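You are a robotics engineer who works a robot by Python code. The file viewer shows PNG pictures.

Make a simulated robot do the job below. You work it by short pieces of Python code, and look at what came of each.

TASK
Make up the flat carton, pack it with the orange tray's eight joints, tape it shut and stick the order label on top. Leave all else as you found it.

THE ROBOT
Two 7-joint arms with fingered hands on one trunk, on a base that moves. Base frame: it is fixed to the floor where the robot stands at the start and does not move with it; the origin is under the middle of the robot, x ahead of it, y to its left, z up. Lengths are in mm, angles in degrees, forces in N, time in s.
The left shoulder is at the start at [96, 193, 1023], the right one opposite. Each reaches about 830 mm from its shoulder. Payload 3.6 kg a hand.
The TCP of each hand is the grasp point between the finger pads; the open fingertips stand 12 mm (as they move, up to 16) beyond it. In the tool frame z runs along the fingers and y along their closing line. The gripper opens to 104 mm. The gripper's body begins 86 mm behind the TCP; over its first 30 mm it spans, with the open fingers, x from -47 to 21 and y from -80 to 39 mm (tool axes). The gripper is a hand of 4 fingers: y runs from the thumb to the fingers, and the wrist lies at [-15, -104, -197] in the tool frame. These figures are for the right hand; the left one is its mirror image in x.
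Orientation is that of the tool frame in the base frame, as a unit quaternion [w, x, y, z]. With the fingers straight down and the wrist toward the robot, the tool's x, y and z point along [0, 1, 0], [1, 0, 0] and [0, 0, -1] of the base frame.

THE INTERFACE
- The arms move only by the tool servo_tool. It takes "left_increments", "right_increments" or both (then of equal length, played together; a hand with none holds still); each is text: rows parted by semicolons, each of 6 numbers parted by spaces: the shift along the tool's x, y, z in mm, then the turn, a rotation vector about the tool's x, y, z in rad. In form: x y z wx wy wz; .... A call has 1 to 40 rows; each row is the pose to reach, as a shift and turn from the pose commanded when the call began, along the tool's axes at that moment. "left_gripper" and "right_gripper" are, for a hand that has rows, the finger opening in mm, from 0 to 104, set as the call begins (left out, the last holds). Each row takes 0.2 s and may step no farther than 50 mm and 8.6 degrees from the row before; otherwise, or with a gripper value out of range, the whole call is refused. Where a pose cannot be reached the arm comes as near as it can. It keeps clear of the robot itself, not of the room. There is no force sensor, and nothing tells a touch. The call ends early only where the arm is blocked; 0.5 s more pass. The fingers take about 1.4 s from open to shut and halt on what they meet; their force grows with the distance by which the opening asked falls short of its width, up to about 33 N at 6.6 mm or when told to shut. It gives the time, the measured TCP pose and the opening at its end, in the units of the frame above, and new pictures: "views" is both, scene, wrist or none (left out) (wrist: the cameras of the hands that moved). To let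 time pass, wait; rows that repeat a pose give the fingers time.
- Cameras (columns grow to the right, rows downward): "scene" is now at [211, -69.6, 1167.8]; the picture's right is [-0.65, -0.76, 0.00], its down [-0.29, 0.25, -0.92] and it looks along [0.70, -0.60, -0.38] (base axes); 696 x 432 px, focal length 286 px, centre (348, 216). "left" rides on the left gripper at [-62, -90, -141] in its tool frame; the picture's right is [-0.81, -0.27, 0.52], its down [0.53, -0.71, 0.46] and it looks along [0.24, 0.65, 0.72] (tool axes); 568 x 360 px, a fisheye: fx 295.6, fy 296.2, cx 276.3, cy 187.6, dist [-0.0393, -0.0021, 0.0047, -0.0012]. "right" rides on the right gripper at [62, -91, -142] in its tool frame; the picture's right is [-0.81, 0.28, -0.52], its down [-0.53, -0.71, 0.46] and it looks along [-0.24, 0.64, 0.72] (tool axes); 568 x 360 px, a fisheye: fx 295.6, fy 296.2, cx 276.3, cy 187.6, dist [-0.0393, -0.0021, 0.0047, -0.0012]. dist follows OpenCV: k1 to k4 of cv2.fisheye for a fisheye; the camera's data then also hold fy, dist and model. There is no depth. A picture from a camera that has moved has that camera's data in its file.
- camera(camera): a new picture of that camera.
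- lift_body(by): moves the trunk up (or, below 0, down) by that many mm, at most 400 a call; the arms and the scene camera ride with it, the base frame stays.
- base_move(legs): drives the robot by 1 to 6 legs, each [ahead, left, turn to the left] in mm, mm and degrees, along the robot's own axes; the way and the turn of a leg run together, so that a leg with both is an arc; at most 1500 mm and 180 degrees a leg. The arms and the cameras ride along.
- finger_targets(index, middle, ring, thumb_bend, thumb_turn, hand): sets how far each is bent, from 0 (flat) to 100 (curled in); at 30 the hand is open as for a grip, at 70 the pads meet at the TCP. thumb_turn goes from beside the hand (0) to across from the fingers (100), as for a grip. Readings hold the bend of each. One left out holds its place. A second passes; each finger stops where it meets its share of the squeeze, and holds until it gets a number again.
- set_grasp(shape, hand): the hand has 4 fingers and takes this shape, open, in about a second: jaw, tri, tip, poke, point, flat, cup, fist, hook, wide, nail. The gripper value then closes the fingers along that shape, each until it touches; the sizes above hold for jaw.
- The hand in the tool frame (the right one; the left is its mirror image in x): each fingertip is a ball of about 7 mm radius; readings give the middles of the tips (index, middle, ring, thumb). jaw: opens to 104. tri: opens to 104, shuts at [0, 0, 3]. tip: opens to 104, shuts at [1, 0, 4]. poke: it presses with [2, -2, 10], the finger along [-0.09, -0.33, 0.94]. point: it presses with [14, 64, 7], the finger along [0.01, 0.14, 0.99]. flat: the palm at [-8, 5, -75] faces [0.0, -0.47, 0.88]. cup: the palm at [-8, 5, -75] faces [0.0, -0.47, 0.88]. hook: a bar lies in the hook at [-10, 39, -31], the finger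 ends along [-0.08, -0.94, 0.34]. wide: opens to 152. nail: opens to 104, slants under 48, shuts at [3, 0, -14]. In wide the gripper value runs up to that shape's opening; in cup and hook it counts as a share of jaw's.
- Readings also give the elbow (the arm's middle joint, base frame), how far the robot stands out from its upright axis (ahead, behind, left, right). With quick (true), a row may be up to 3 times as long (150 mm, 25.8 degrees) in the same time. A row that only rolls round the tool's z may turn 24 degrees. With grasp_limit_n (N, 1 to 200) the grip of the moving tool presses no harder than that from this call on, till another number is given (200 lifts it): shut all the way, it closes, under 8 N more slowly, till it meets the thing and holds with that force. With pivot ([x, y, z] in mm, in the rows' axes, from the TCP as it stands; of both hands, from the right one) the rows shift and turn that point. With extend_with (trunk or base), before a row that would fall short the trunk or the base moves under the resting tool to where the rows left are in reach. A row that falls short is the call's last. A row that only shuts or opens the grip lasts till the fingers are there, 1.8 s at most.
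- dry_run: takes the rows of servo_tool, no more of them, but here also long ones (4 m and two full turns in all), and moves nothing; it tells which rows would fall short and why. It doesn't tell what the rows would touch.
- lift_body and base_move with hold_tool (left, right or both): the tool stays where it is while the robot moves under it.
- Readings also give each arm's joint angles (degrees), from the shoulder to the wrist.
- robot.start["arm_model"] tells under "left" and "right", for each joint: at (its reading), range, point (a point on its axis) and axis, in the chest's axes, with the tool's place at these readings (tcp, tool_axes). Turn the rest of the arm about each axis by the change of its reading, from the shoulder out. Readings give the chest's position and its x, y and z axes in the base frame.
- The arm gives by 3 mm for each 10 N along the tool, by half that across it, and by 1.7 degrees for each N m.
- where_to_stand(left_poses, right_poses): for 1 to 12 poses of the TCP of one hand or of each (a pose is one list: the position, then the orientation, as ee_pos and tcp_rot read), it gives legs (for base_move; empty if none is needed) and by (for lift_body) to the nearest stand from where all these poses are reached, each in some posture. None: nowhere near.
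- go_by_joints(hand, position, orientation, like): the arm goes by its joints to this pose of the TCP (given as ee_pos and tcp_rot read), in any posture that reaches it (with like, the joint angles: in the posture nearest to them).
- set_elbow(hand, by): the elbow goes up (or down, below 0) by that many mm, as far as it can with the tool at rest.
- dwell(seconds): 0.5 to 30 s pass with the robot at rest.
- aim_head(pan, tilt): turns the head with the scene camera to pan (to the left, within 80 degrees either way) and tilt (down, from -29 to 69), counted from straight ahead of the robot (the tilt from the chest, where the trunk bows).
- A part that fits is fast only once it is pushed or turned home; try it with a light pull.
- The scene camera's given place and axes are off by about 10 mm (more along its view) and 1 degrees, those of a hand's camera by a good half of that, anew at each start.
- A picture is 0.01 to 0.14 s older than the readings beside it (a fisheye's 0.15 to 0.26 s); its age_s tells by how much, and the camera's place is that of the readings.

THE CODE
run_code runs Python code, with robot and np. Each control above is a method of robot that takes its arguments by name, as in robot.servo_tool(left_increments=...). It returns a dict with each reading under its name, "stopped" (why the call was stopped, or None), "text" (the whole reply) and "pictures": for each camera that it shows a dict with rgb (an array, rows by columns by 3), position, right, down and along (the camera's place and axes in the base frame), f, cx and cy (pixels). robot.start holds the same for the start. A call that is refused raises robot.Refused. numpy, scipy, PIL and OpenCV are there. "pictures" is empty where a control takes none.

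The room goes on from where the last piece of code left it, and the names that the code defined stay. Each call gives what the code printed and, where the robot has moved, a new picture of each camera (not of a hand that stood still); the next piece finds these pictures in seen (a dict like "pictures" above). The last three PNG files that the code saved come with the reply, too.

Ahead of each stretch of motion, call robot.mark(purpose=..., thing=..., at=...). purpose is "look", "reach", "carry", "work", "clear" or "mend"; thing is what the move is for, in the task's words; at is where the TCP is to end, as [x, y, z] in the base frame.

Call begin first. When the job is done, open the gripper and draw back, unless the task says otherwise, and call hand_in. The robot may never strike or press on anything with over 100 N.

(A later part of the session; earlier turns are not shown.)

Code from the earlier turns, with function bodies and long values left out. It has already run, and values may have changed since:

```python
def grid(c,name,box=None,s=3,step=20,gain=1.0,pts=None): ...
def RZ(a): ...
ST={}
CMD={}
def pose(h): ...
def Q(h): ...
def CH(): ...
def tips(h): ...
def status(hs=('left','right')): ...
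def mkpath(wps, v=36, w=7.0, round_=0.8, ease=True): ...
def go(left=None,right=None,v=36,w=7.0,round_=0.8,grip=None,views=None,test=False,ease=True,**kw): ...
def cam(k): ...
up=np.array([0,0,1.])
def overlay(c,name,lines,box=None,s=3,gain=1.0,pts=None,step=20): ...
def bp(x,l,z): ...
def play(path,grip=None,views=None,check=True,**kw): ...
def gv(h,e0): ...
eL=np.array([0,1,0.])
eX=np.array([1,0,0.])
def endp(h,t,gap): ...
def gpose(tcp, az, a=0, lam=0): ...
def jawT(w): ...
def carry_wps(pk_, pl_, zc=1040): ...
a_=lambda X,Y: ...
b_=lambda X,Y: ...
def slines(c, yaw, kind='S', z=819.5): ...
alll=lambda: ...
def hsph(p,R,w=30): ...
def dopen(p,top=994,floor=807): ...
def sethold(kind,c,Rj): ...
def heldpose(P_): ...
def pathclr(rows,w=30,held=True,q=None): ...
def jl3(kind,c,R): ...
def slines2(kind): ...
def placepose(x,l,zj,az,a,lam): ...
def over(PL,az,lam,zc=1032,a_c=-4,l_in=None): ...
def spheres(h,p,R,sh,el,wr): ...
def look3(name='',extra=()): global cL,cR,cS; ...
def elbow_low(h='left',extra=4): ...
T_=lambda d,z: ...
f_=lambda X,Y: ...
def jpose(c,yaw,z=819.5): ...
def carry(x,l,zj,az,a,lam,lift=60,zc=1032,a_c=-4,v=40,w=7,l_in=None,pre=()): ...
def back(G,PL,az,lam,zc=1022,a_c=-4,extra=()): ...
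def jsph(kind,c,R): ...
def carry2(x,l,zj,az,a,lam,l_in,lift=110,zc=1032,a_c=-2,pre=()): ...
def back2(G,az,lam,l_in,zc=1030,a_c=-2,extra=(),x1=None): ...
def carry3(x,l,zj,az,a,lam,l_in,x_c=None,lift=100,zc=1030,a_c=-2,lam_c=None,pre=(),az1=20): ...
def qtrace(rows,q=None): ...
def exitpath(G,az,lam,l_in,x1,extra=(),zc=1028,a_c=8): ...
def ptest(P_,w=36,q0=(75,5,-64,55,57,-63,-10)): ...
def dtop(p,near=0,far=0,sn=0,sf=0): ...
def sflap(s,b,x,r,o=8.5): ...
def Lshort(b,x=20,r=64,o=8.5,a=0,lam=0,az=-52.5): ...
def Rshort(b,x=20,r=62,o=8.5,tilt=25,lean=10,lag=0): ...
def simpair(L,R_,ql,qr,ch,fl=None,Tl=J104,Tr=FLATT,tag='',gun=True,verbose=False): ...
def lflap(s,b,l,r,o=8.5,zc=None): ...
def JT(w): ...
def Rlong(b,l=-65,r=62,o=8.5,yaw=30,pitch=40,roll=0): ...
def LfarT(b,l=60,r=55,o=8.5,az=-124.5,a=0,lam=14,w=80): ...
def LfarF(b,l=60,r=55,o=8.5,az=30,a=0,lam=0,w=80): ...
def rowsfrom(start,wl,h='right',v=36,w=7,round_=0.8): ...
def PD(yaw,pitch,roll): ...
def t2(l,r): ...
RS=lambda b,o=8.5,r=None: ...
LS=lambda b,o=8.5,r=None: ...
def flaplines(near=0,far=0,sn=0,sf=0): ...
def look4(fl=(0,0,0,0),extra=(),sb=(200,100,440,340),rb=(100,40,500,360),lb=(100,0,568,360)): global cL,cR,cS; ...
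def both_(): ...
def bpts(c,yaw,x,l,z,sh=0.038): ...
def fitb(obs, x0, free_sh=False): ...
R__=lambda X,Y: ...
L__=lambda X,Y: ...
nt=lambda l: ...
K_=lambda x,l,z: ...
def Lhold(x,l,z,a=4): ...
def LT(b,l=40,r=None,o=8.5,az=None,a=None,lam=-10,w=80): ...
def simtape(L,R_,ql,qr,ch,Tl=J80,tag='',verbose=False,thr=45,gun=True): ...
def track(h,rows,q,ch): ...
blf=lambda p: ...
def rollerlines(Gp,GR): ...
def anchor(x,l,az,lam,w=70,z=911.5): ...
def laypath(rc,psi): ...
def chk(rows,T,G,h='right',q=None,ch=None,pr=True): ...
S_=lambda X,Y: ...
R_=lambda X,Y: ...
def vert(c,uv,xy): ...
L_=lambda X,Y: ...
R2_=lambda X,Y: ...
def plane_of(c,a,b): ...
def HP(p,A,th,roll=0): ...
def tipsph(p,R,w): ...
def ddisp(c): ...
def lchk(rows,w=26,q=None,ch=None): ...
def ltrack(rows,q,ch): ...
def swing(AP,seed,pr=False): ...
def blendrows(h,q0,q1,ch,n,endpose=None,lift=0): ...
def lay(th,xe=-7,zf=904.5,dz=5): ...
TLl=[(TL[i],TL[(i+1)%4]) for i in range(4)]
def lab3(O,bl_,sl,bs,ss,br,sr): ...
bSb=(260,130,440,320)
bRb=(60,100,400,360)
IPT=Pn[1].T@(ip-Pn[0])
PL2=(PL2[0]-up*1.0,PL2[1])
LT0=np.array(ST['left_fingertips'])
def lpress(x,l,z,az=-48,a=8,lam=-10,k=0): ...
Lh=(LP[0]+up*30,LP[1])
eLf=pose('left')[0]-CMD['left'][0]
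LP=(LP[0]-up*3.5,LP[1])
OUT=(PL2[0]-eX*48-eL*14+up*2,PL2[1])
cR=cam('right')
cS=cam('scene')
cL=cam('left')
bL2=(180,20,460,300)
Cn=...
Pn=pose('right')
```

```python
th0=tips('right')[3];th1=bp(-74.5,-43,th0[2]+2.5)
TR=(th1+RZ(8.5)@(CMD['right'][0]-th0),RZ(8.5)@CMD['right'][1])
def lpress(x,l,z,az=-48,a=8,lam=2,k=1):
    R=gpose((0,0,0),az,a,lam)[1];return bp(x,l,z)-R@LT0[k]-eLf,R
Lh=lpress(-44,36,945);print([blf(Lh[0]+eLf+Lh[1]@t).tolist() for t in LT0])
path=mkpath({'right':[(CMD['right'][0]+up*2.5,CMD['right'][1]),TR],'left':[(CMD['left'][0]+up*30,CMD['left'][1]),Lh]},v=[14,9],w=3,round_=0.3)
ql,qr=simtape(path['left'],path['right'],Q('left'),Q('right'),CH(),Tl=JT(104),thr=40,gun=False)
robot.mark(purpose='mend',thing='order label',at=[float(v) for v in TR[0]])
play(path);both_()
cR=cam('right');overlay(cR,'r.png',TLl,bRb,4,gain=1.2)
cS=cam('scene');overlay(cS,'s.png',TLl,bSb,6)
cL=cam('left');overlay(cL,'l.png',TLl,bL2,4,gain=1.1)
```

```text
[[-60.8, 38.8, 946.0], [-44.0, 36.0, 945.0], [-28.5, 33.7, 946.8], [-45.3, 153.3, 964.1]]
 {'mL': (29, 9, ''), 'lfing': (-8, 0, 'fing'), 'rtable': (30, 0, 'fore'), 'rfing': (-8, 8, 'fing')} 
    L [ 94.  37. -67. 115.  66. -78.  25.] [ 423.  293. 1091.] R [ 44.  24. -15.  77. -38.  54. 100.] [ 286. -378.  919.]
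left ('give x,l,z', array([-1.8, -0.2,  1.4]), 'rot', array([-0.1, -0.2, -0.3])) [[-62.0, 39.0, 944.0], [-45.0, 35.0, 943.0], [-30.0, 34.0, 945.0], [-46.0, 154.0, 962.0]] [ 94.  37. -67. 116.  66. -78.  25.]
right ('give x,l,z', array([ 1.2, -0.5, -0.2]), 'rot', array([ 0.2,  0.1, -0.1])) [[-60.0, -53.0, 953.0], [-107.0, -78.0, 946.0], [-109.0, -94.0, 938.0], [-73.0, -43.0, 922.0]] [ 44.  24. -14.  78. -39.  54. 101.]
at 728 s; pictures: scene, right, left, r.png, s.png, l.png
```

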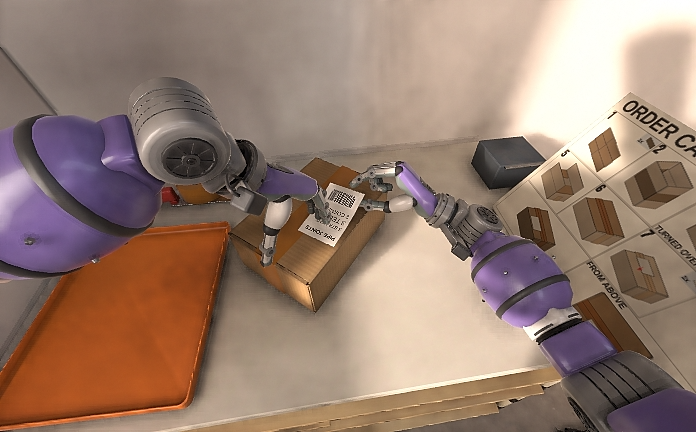

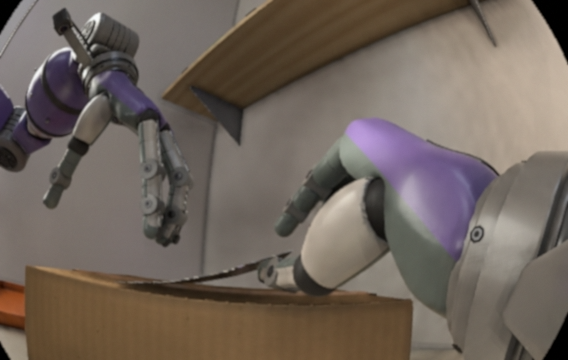

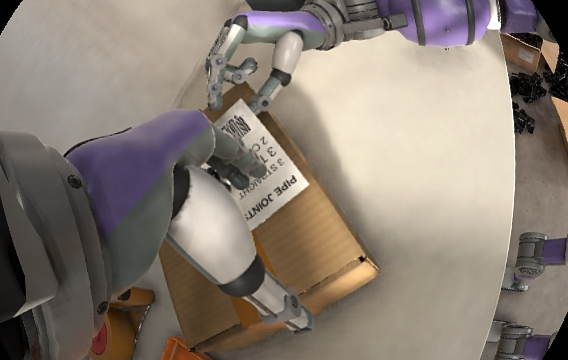

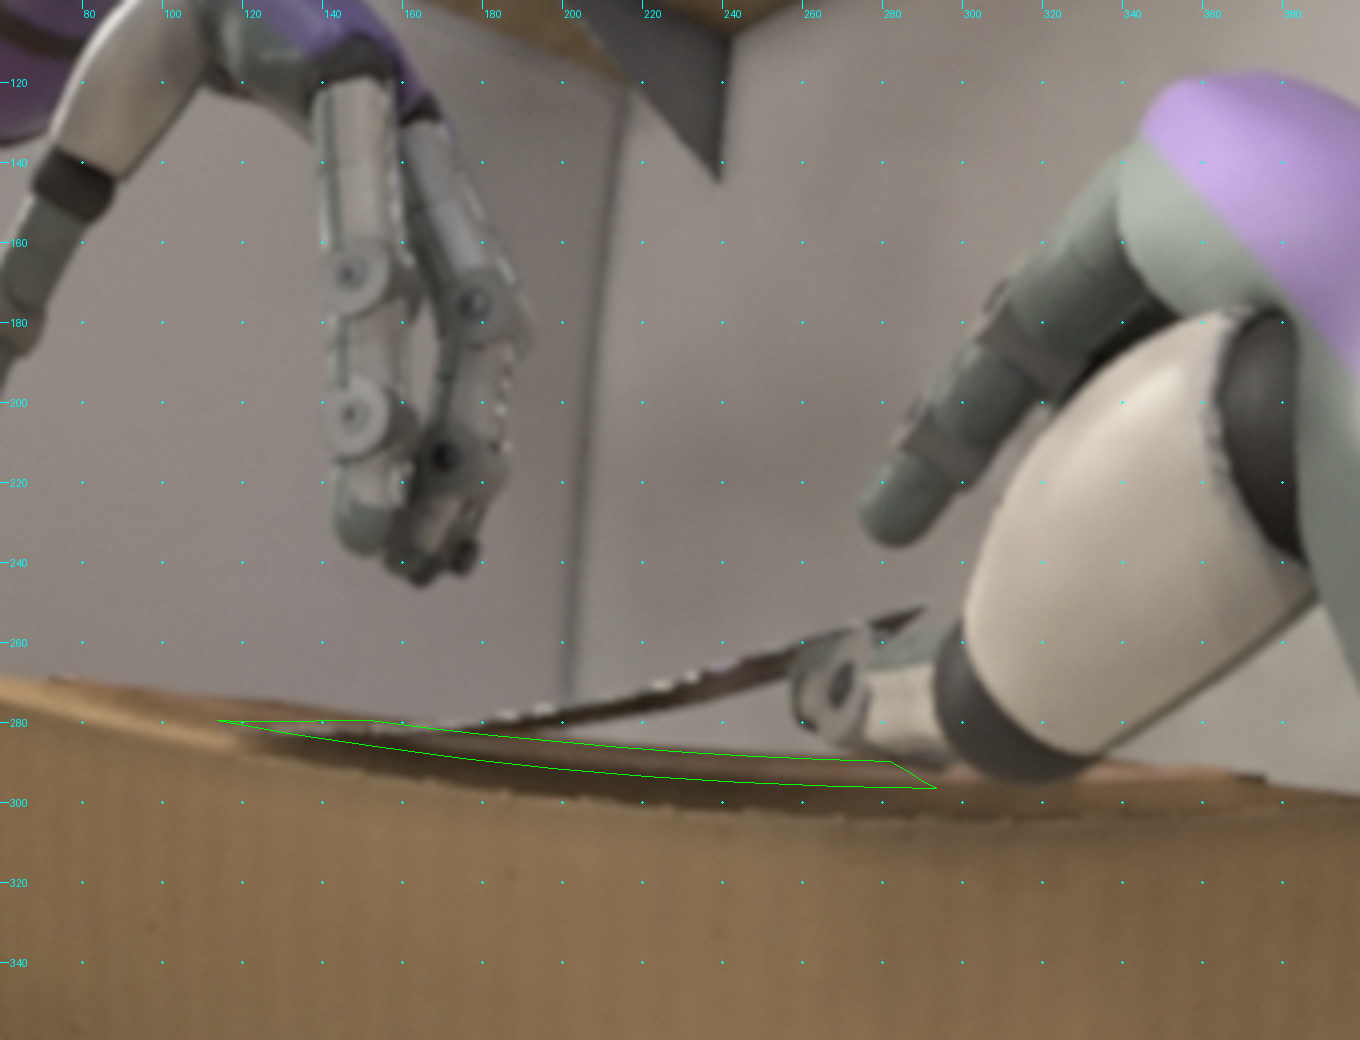

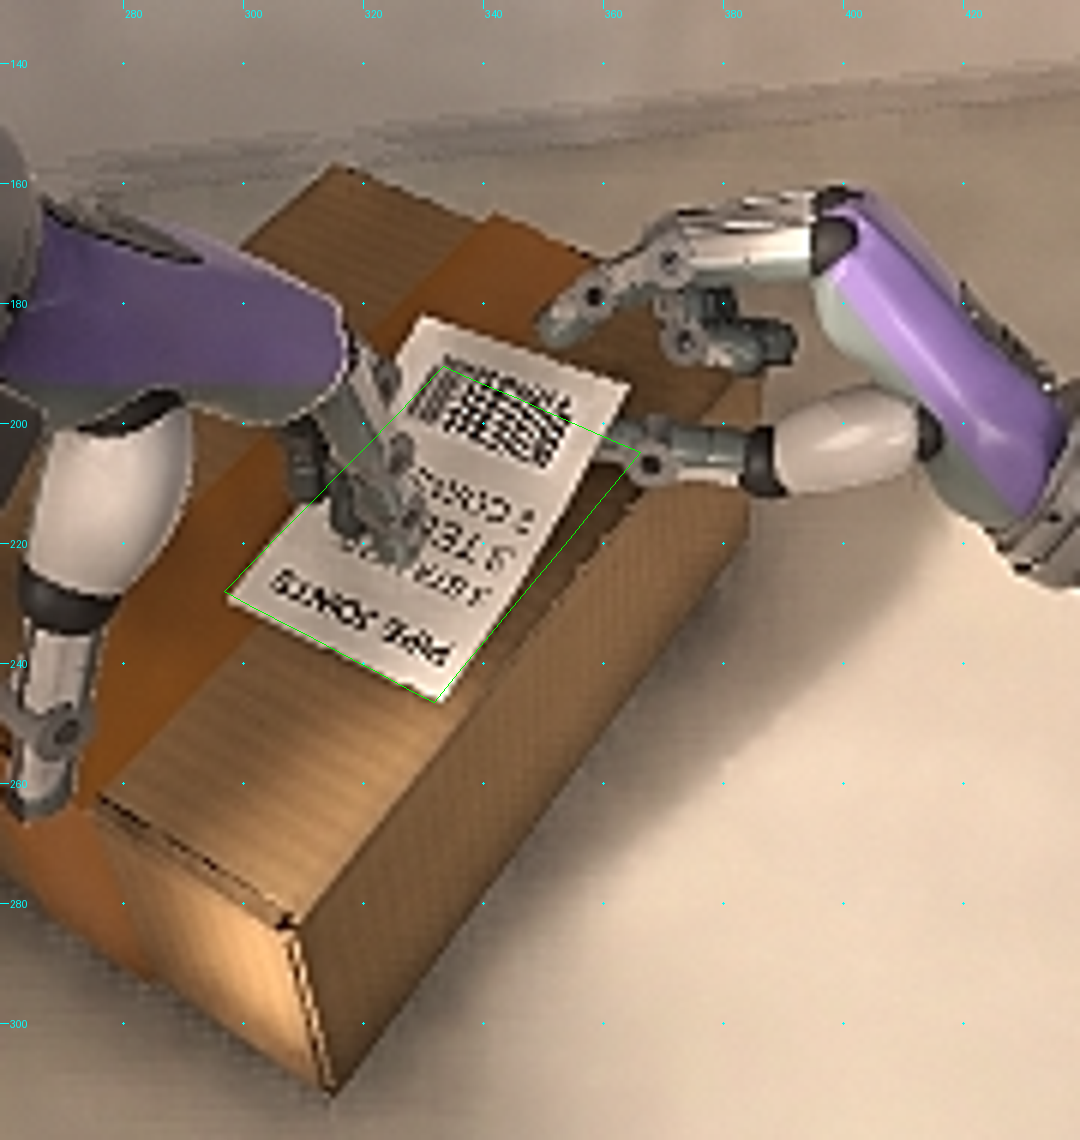

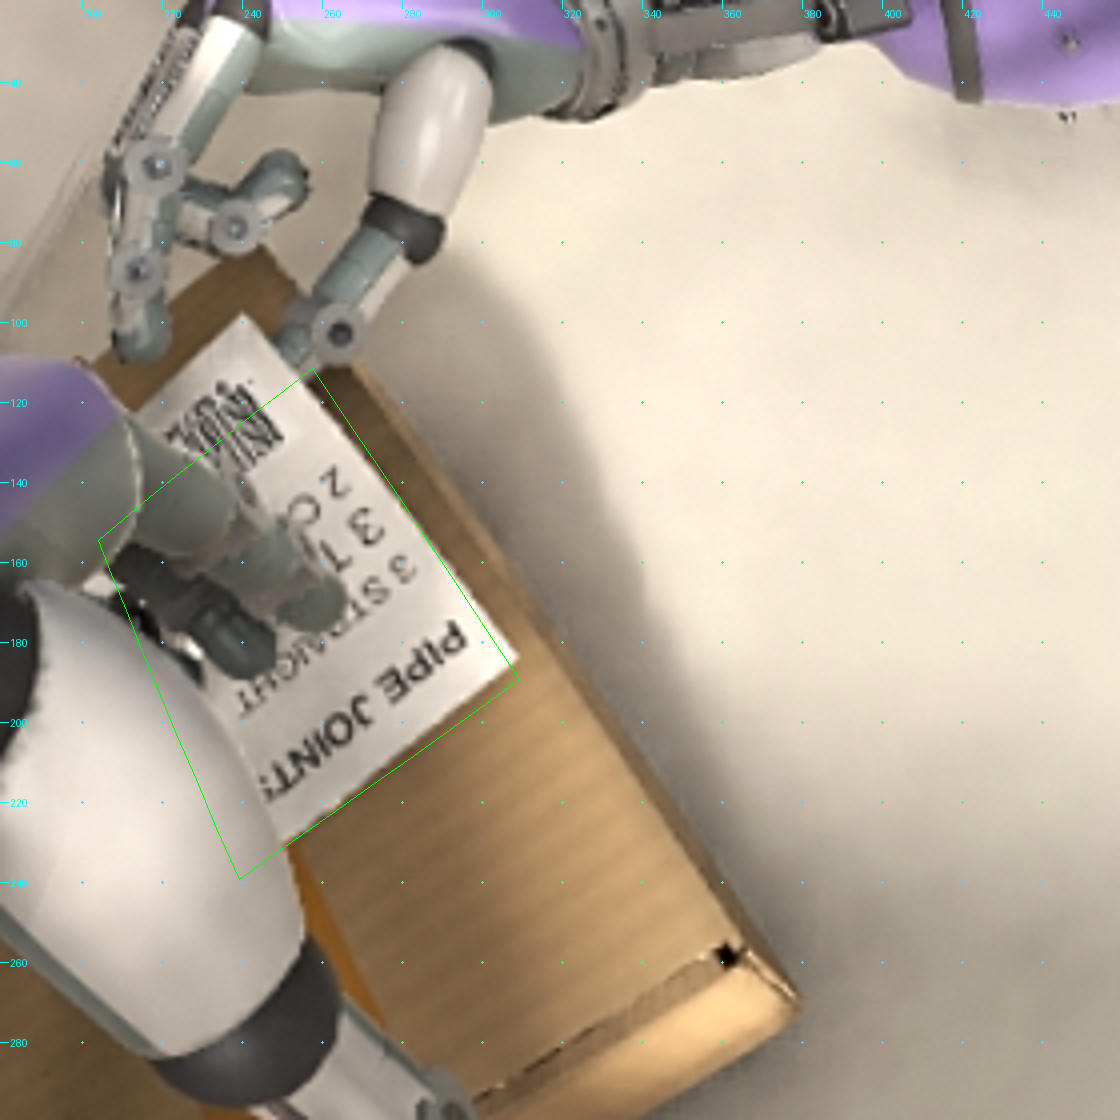

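```python
eLf=pose('left')[0]-CMD['left'][0];zc=tips('left')[1][2];LP=(CMD['left'][0]+up*(911.3-5.5-zc),CMD['left'][1])
robot.mark(purpose='work',thing='press the order label on',at=[float(v) for v in LP[0]])
go(left=[(LP[0]+up*10,LP[1]),LP,LP],v=[14,4,1e-3+1],round_=0.2);print(gv('left',eLf),[blf(t).tolist() for t in tips('left')])
cR=cam('right');overlay(cR,'r.png',TLl,bRb,4,gain=1.2)
cS=cam('scene');overlay(cS,'s.png',TLl,bSb,6)
cL=cam('left');overlay(cL,'l.png',TLl,bL2,4,gain=1.1)
```

```text
('give x,l,z', array([ 2.1, -1.3,  5.4]), 'rot', array([-1.3, -0.1, -0.1])) [[-60.1, 37.5, 913.5], [-42.4, 35.2, 911.8], [-27.4, 32.5, 914.7], [-44.1, 152.5, 929.1]]
at 730 s; pictures: scene, left, r.png, s.png, l.png
```

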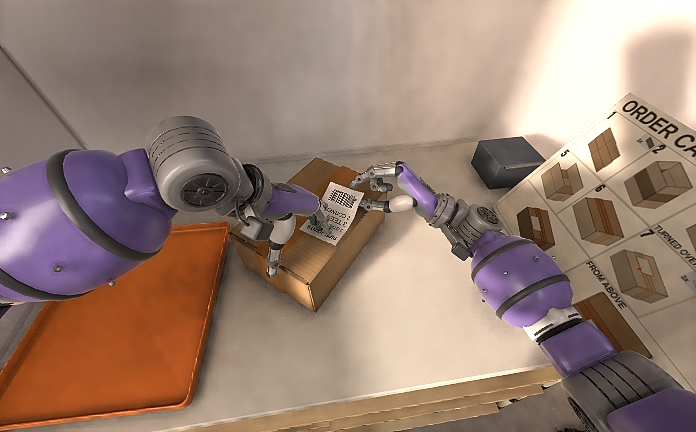

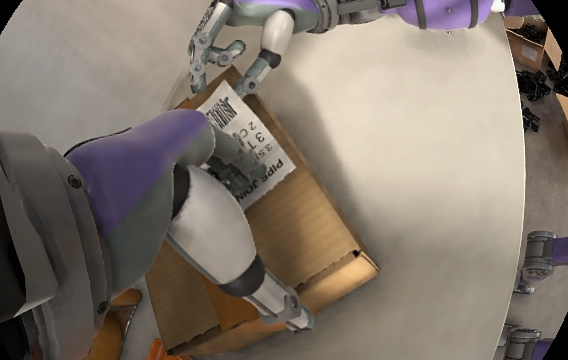

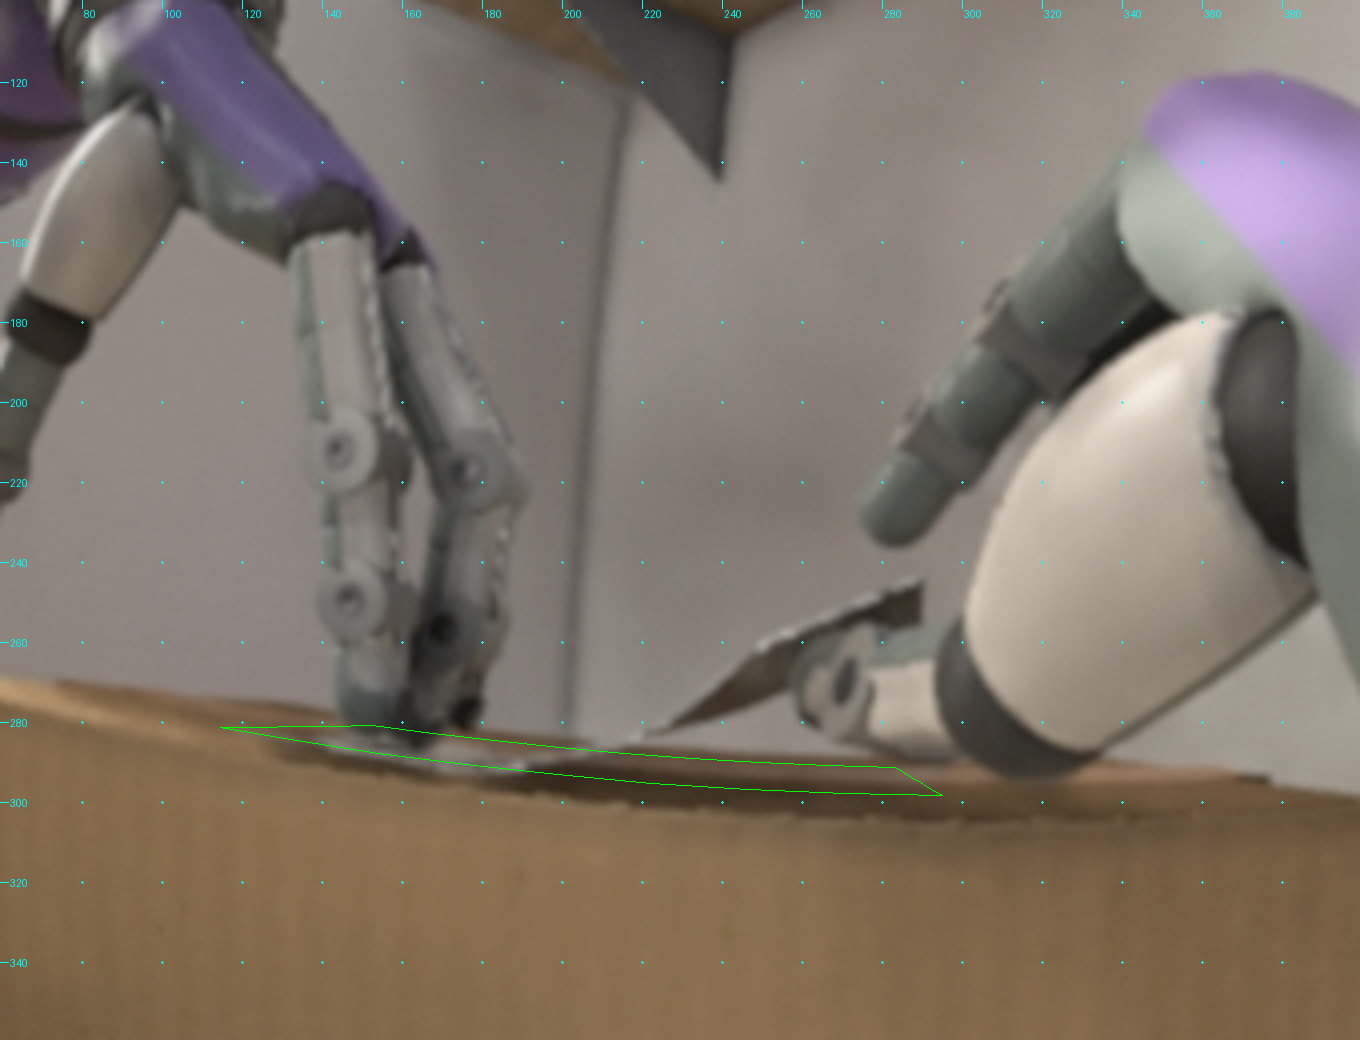

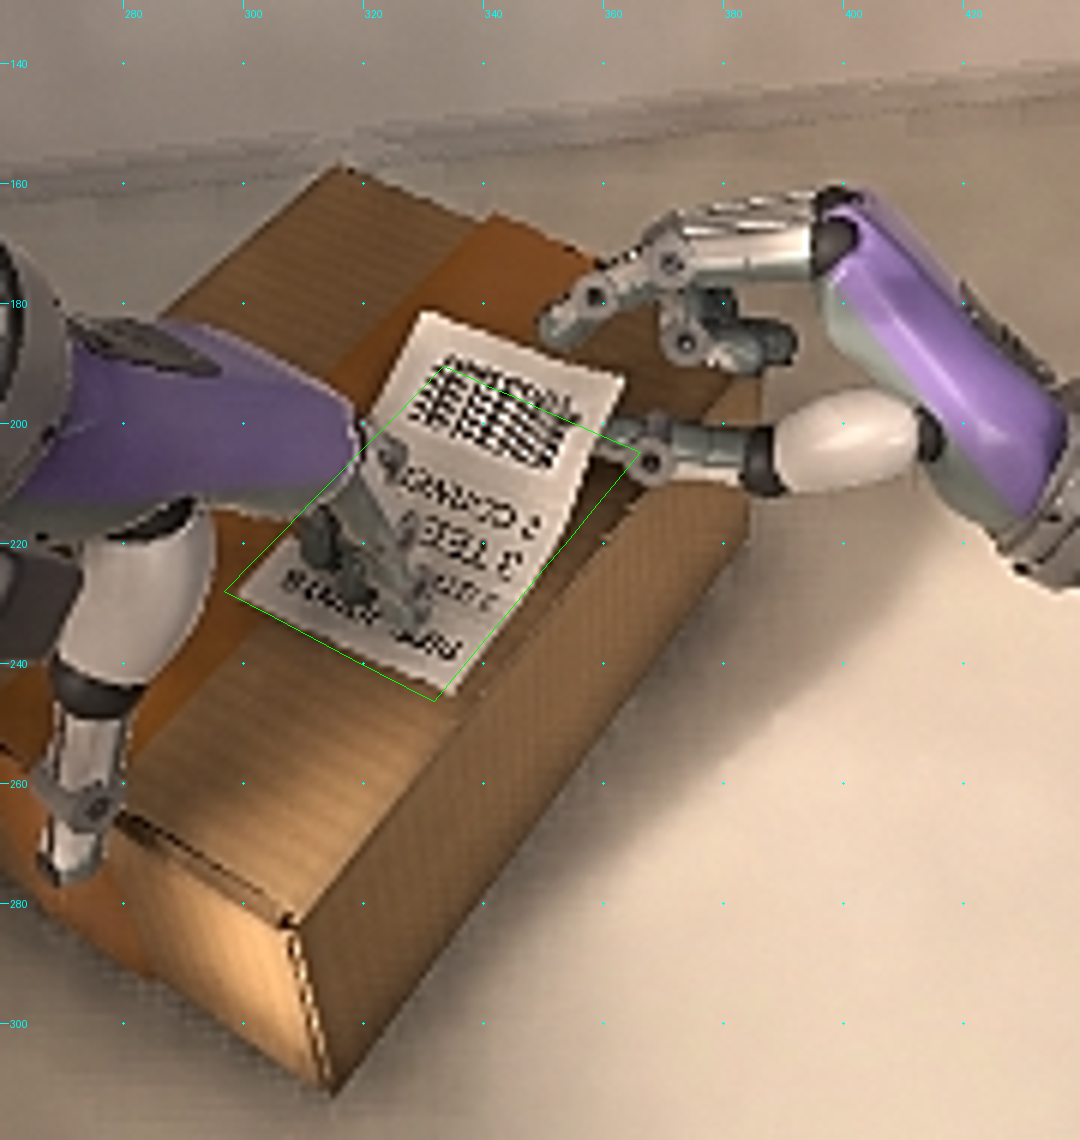

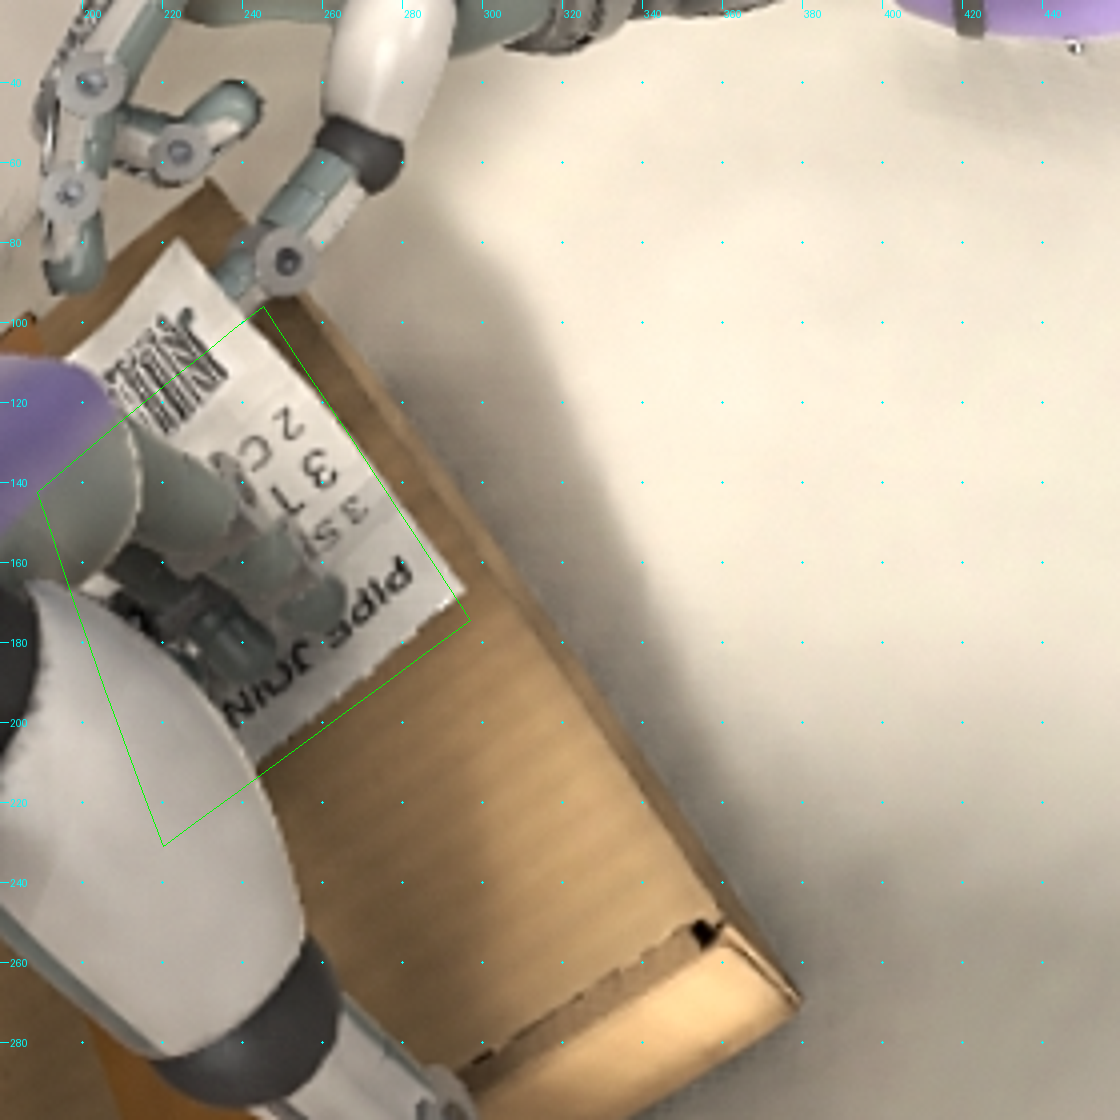

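```python
import inspect
status()
print(bSb,bL2,bRb)
cS=cam('scene');cL=cam('left');cR=cam('right')
overlay(cS,'s.png',TLl,bSb,6);overlay(cL,'l.png',TLl,bL2,4);overlay(cR,'r.png',TLl,bRb,4)
print([blf(t) for t in tips('left')],[blf(t) for t in tips('right')])
print(TR, blf(TR[0]))
```

```text
left tcp [567.9 -37.3 923.4] err [ 1.3 -0.8  6.8] rot [-0.8 -1.1 -0.1] q [ 90.  37. -68. 115.  62. -74.  24.] el [414.9, 296.1, 1077.6] w 98.1 {}
right tcp [ 658.8 -147.8  941.2] err [0.1 2.1 0.1] rot [-0.   0.1 -0.2] q [ 44.  24. -14.  78. -39.  54. 101.] el [285.0, -375.8, 917.8] w 17.1 {'card': (67, 'fore'), 'table': (34, 'fore')}
t 729.7 base [105.5, -65.5, 0.1] chest [155.4, -64.6, 1193.9]
(260, 130, 440, 320) (180, 20, 460, 300) (60, 100, 400, 360)
[array([-60.1,  37.5, 913.5]), array([-42.4,  35.2, 911.8]), array([-27.4,  32.5, 914.7]), array([-44.1, 152.5, 929.1])] [array([-59.2, -50.8, 953.4]), array([-106.8,  -76. ,  945.9]), array([-108.8,  -92.2,  938. ]), array([-72.3, -42.2, 923.1])]
(array([ 658.7, -149.9,  941.1]), array([[-0.8,  0.5,  0.3],
       [ 0.3,  0.1,  0.9],
       [ 0.4,  0.9, -0.2]])) [-68.6 -49.7 941.1]
at 730 s; pictures: s.png, l.png, r.png
```

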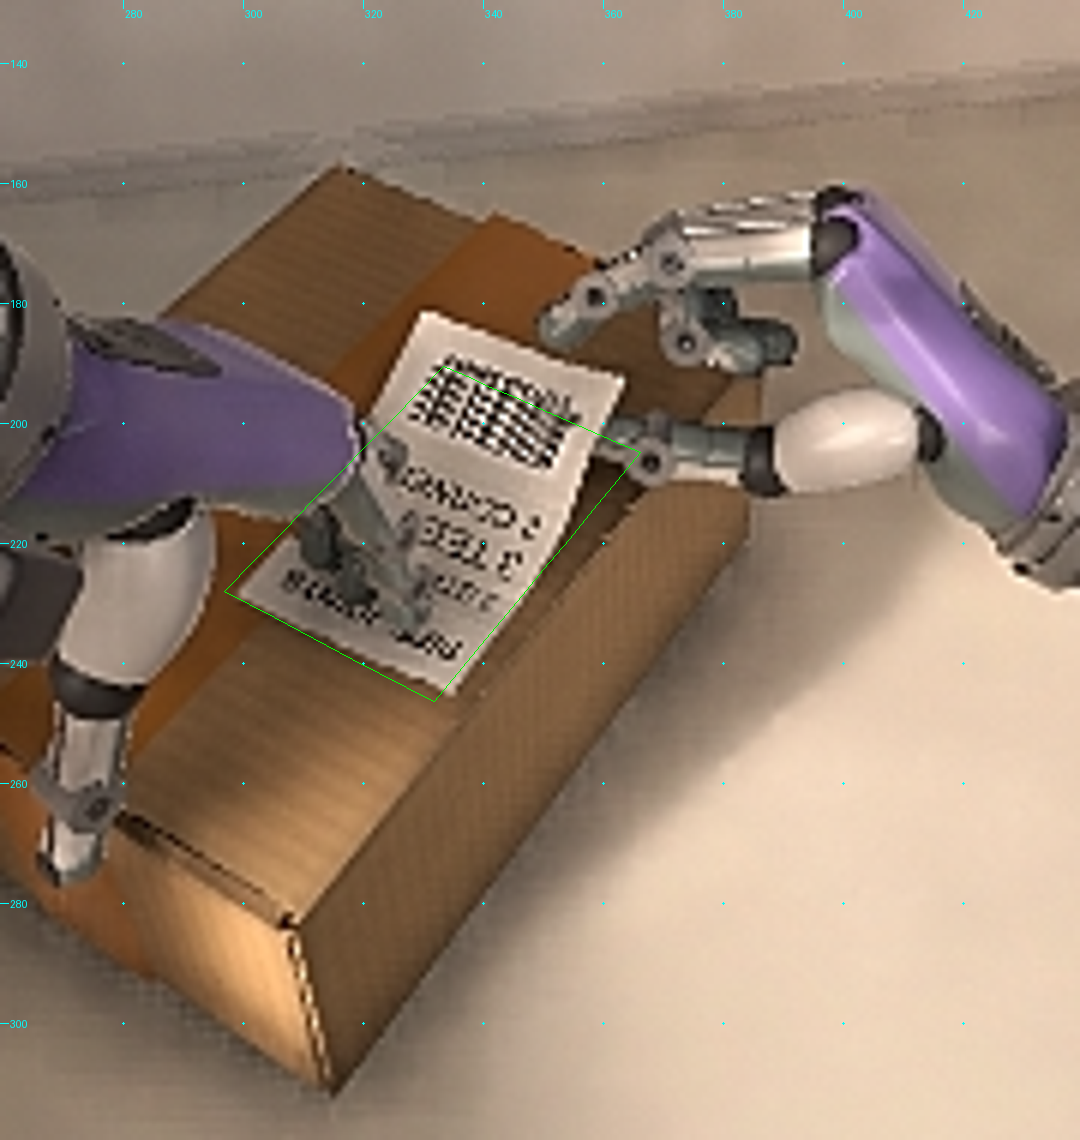

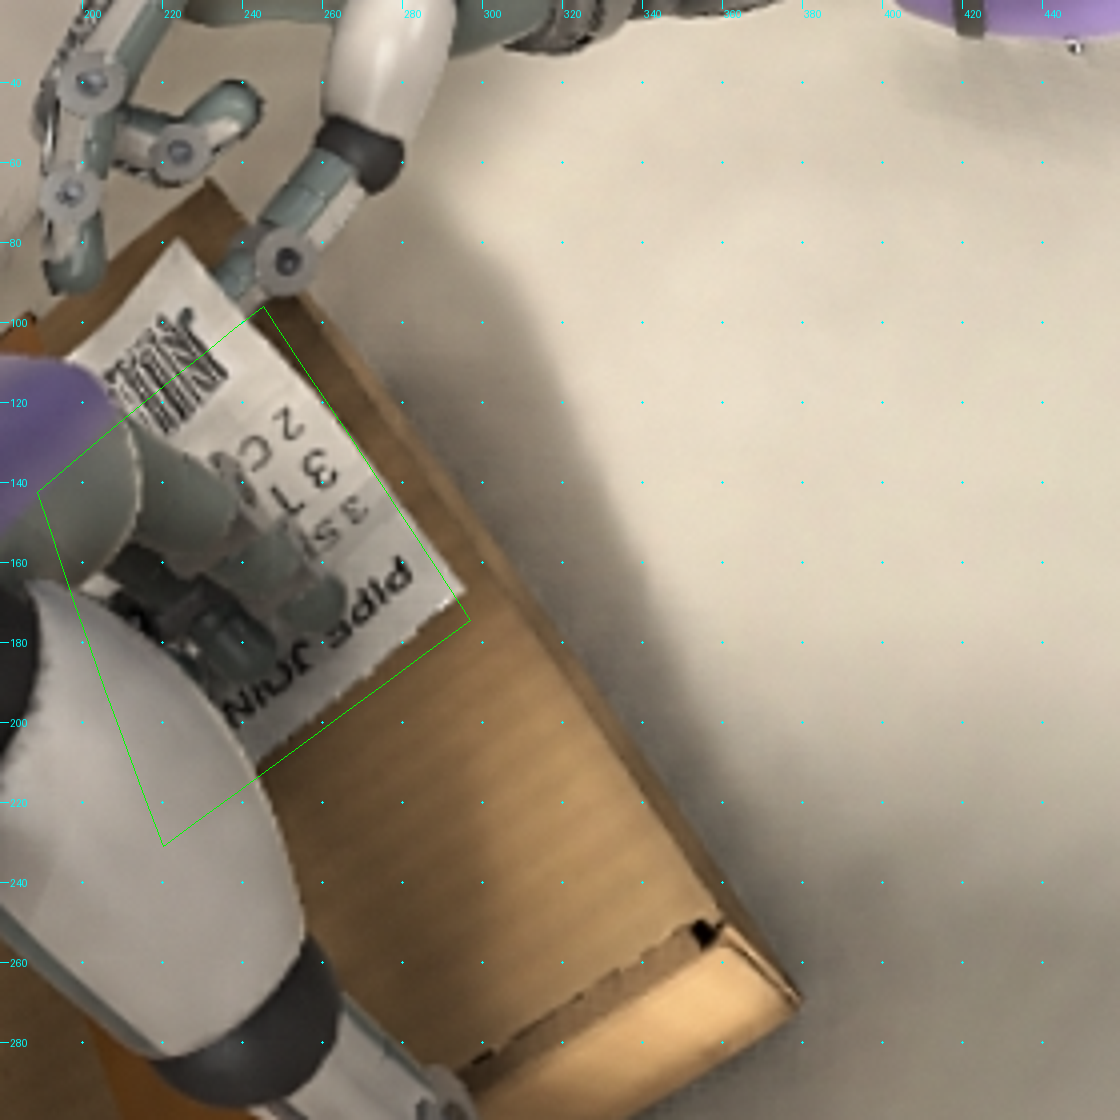

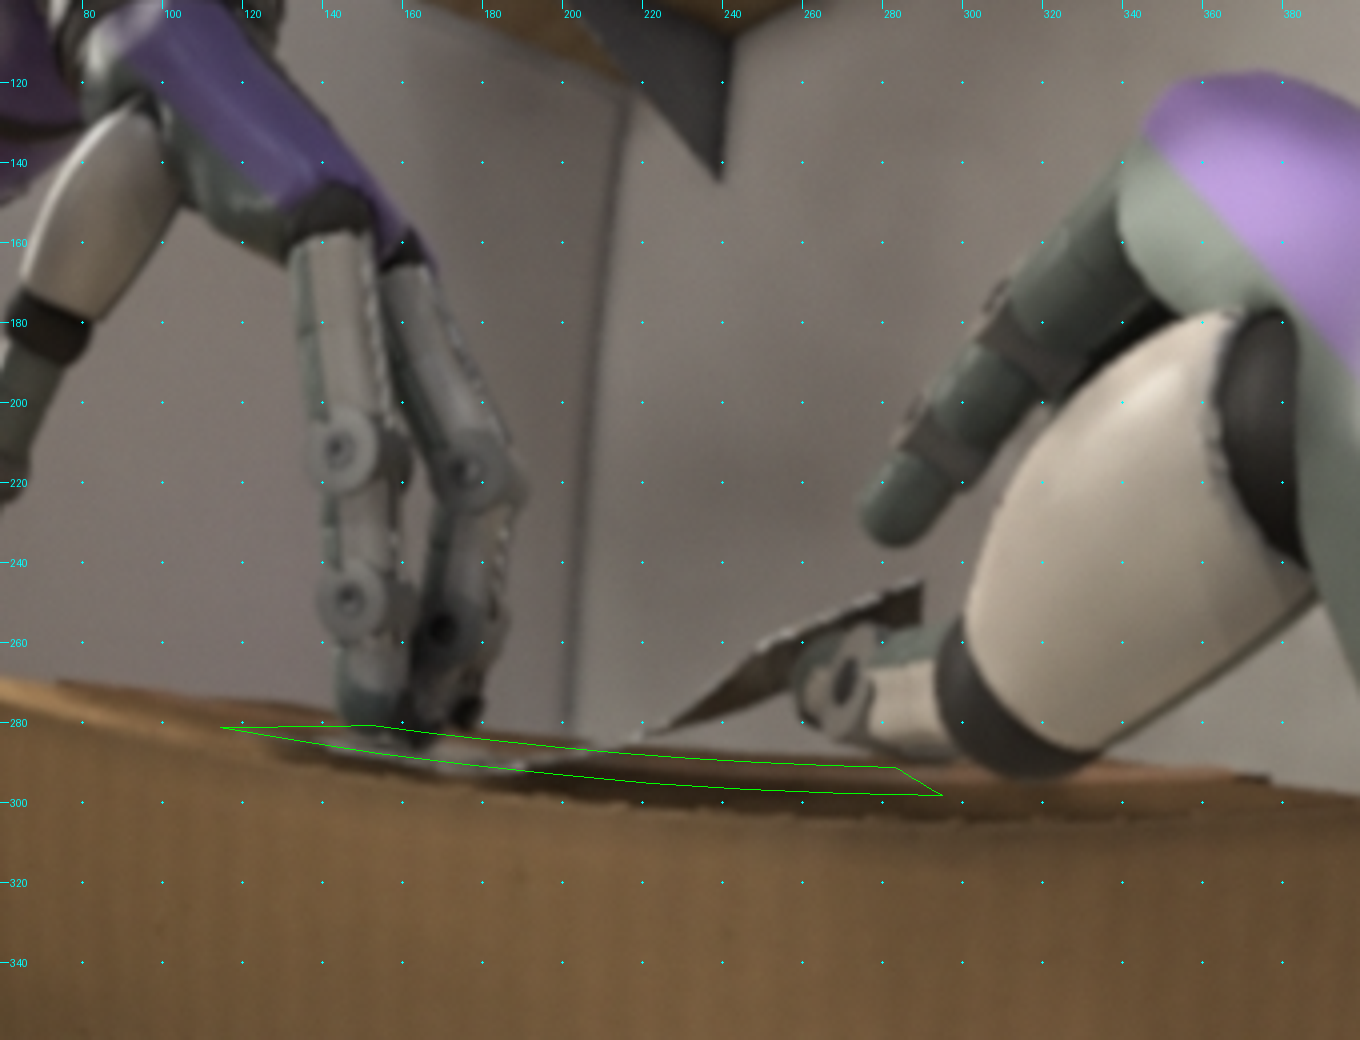

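```python
d=-0.42*eX-0.907*eL
T1=(TR[0]+d*16,TR[1])
rows=rowsfrom(CMD['right'],[T1],v=5)
print(track('right',rows,Q('right'),CH()))
robot.mark(purpose='clear',thing='order label',at=[float(x) for x in T1[0]])
play({'right':rows})
status()
cS=cam('scene');cL=cam('left');cR=cam('right')
overlay(cS,'s.png',TLl,bSb,6);overlay(cL,'l.png',TLl,bL2,4);overlay(cR,'r.png',TLl,bRb,4)
print([blf(t) for t in tips('left')],[blf(t) for t in tips('right')])
```

```text
(array([ 45.2,  24.6, -13.8,  74.8, -38. ,  56.2, 100.6]), 47, {'table': 34})
left tcp [567.9 -38.8 923.1] err [ 1.3 -2.3  6.5] rot [-0.9 -1.5 -0.5] q [ 90.  37. -68. 115.  62. -74.  24.] el [414.9, 296.1, 1077.6] w 99.2 {}
right tcp [ 664.  -164.3  942. ] err [-0.7  0.5  0.9] rot [-0.   0.1 -0.2] q [ 45.  25. -14.  75. -38.  56. 101.] el [290.4, -381.5, 922.5] w 18.3 {'card': (64, 'fore'), 'table': (35, 'fore')}
t 731.4 base [105.5, -65.6, 0.1] chest [155.6, -64.8, 1193.8]
[array([-61.5,  36.5, 913.5]), array([-43.9,  31. , 912.2]), array([-28.9,  31.3, 914.8]), array([-44.9, 151.4, 928.5])] [array([-67.7, -65.9, 954.2]), array([-115.3,  -91.1,  946.7]), array([-117.3, -107.2,  938.8]), array([-80.4, -56.8, 924.7])]
at 731 s; pictures: scene, right, s.png, l.png, r.png
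```

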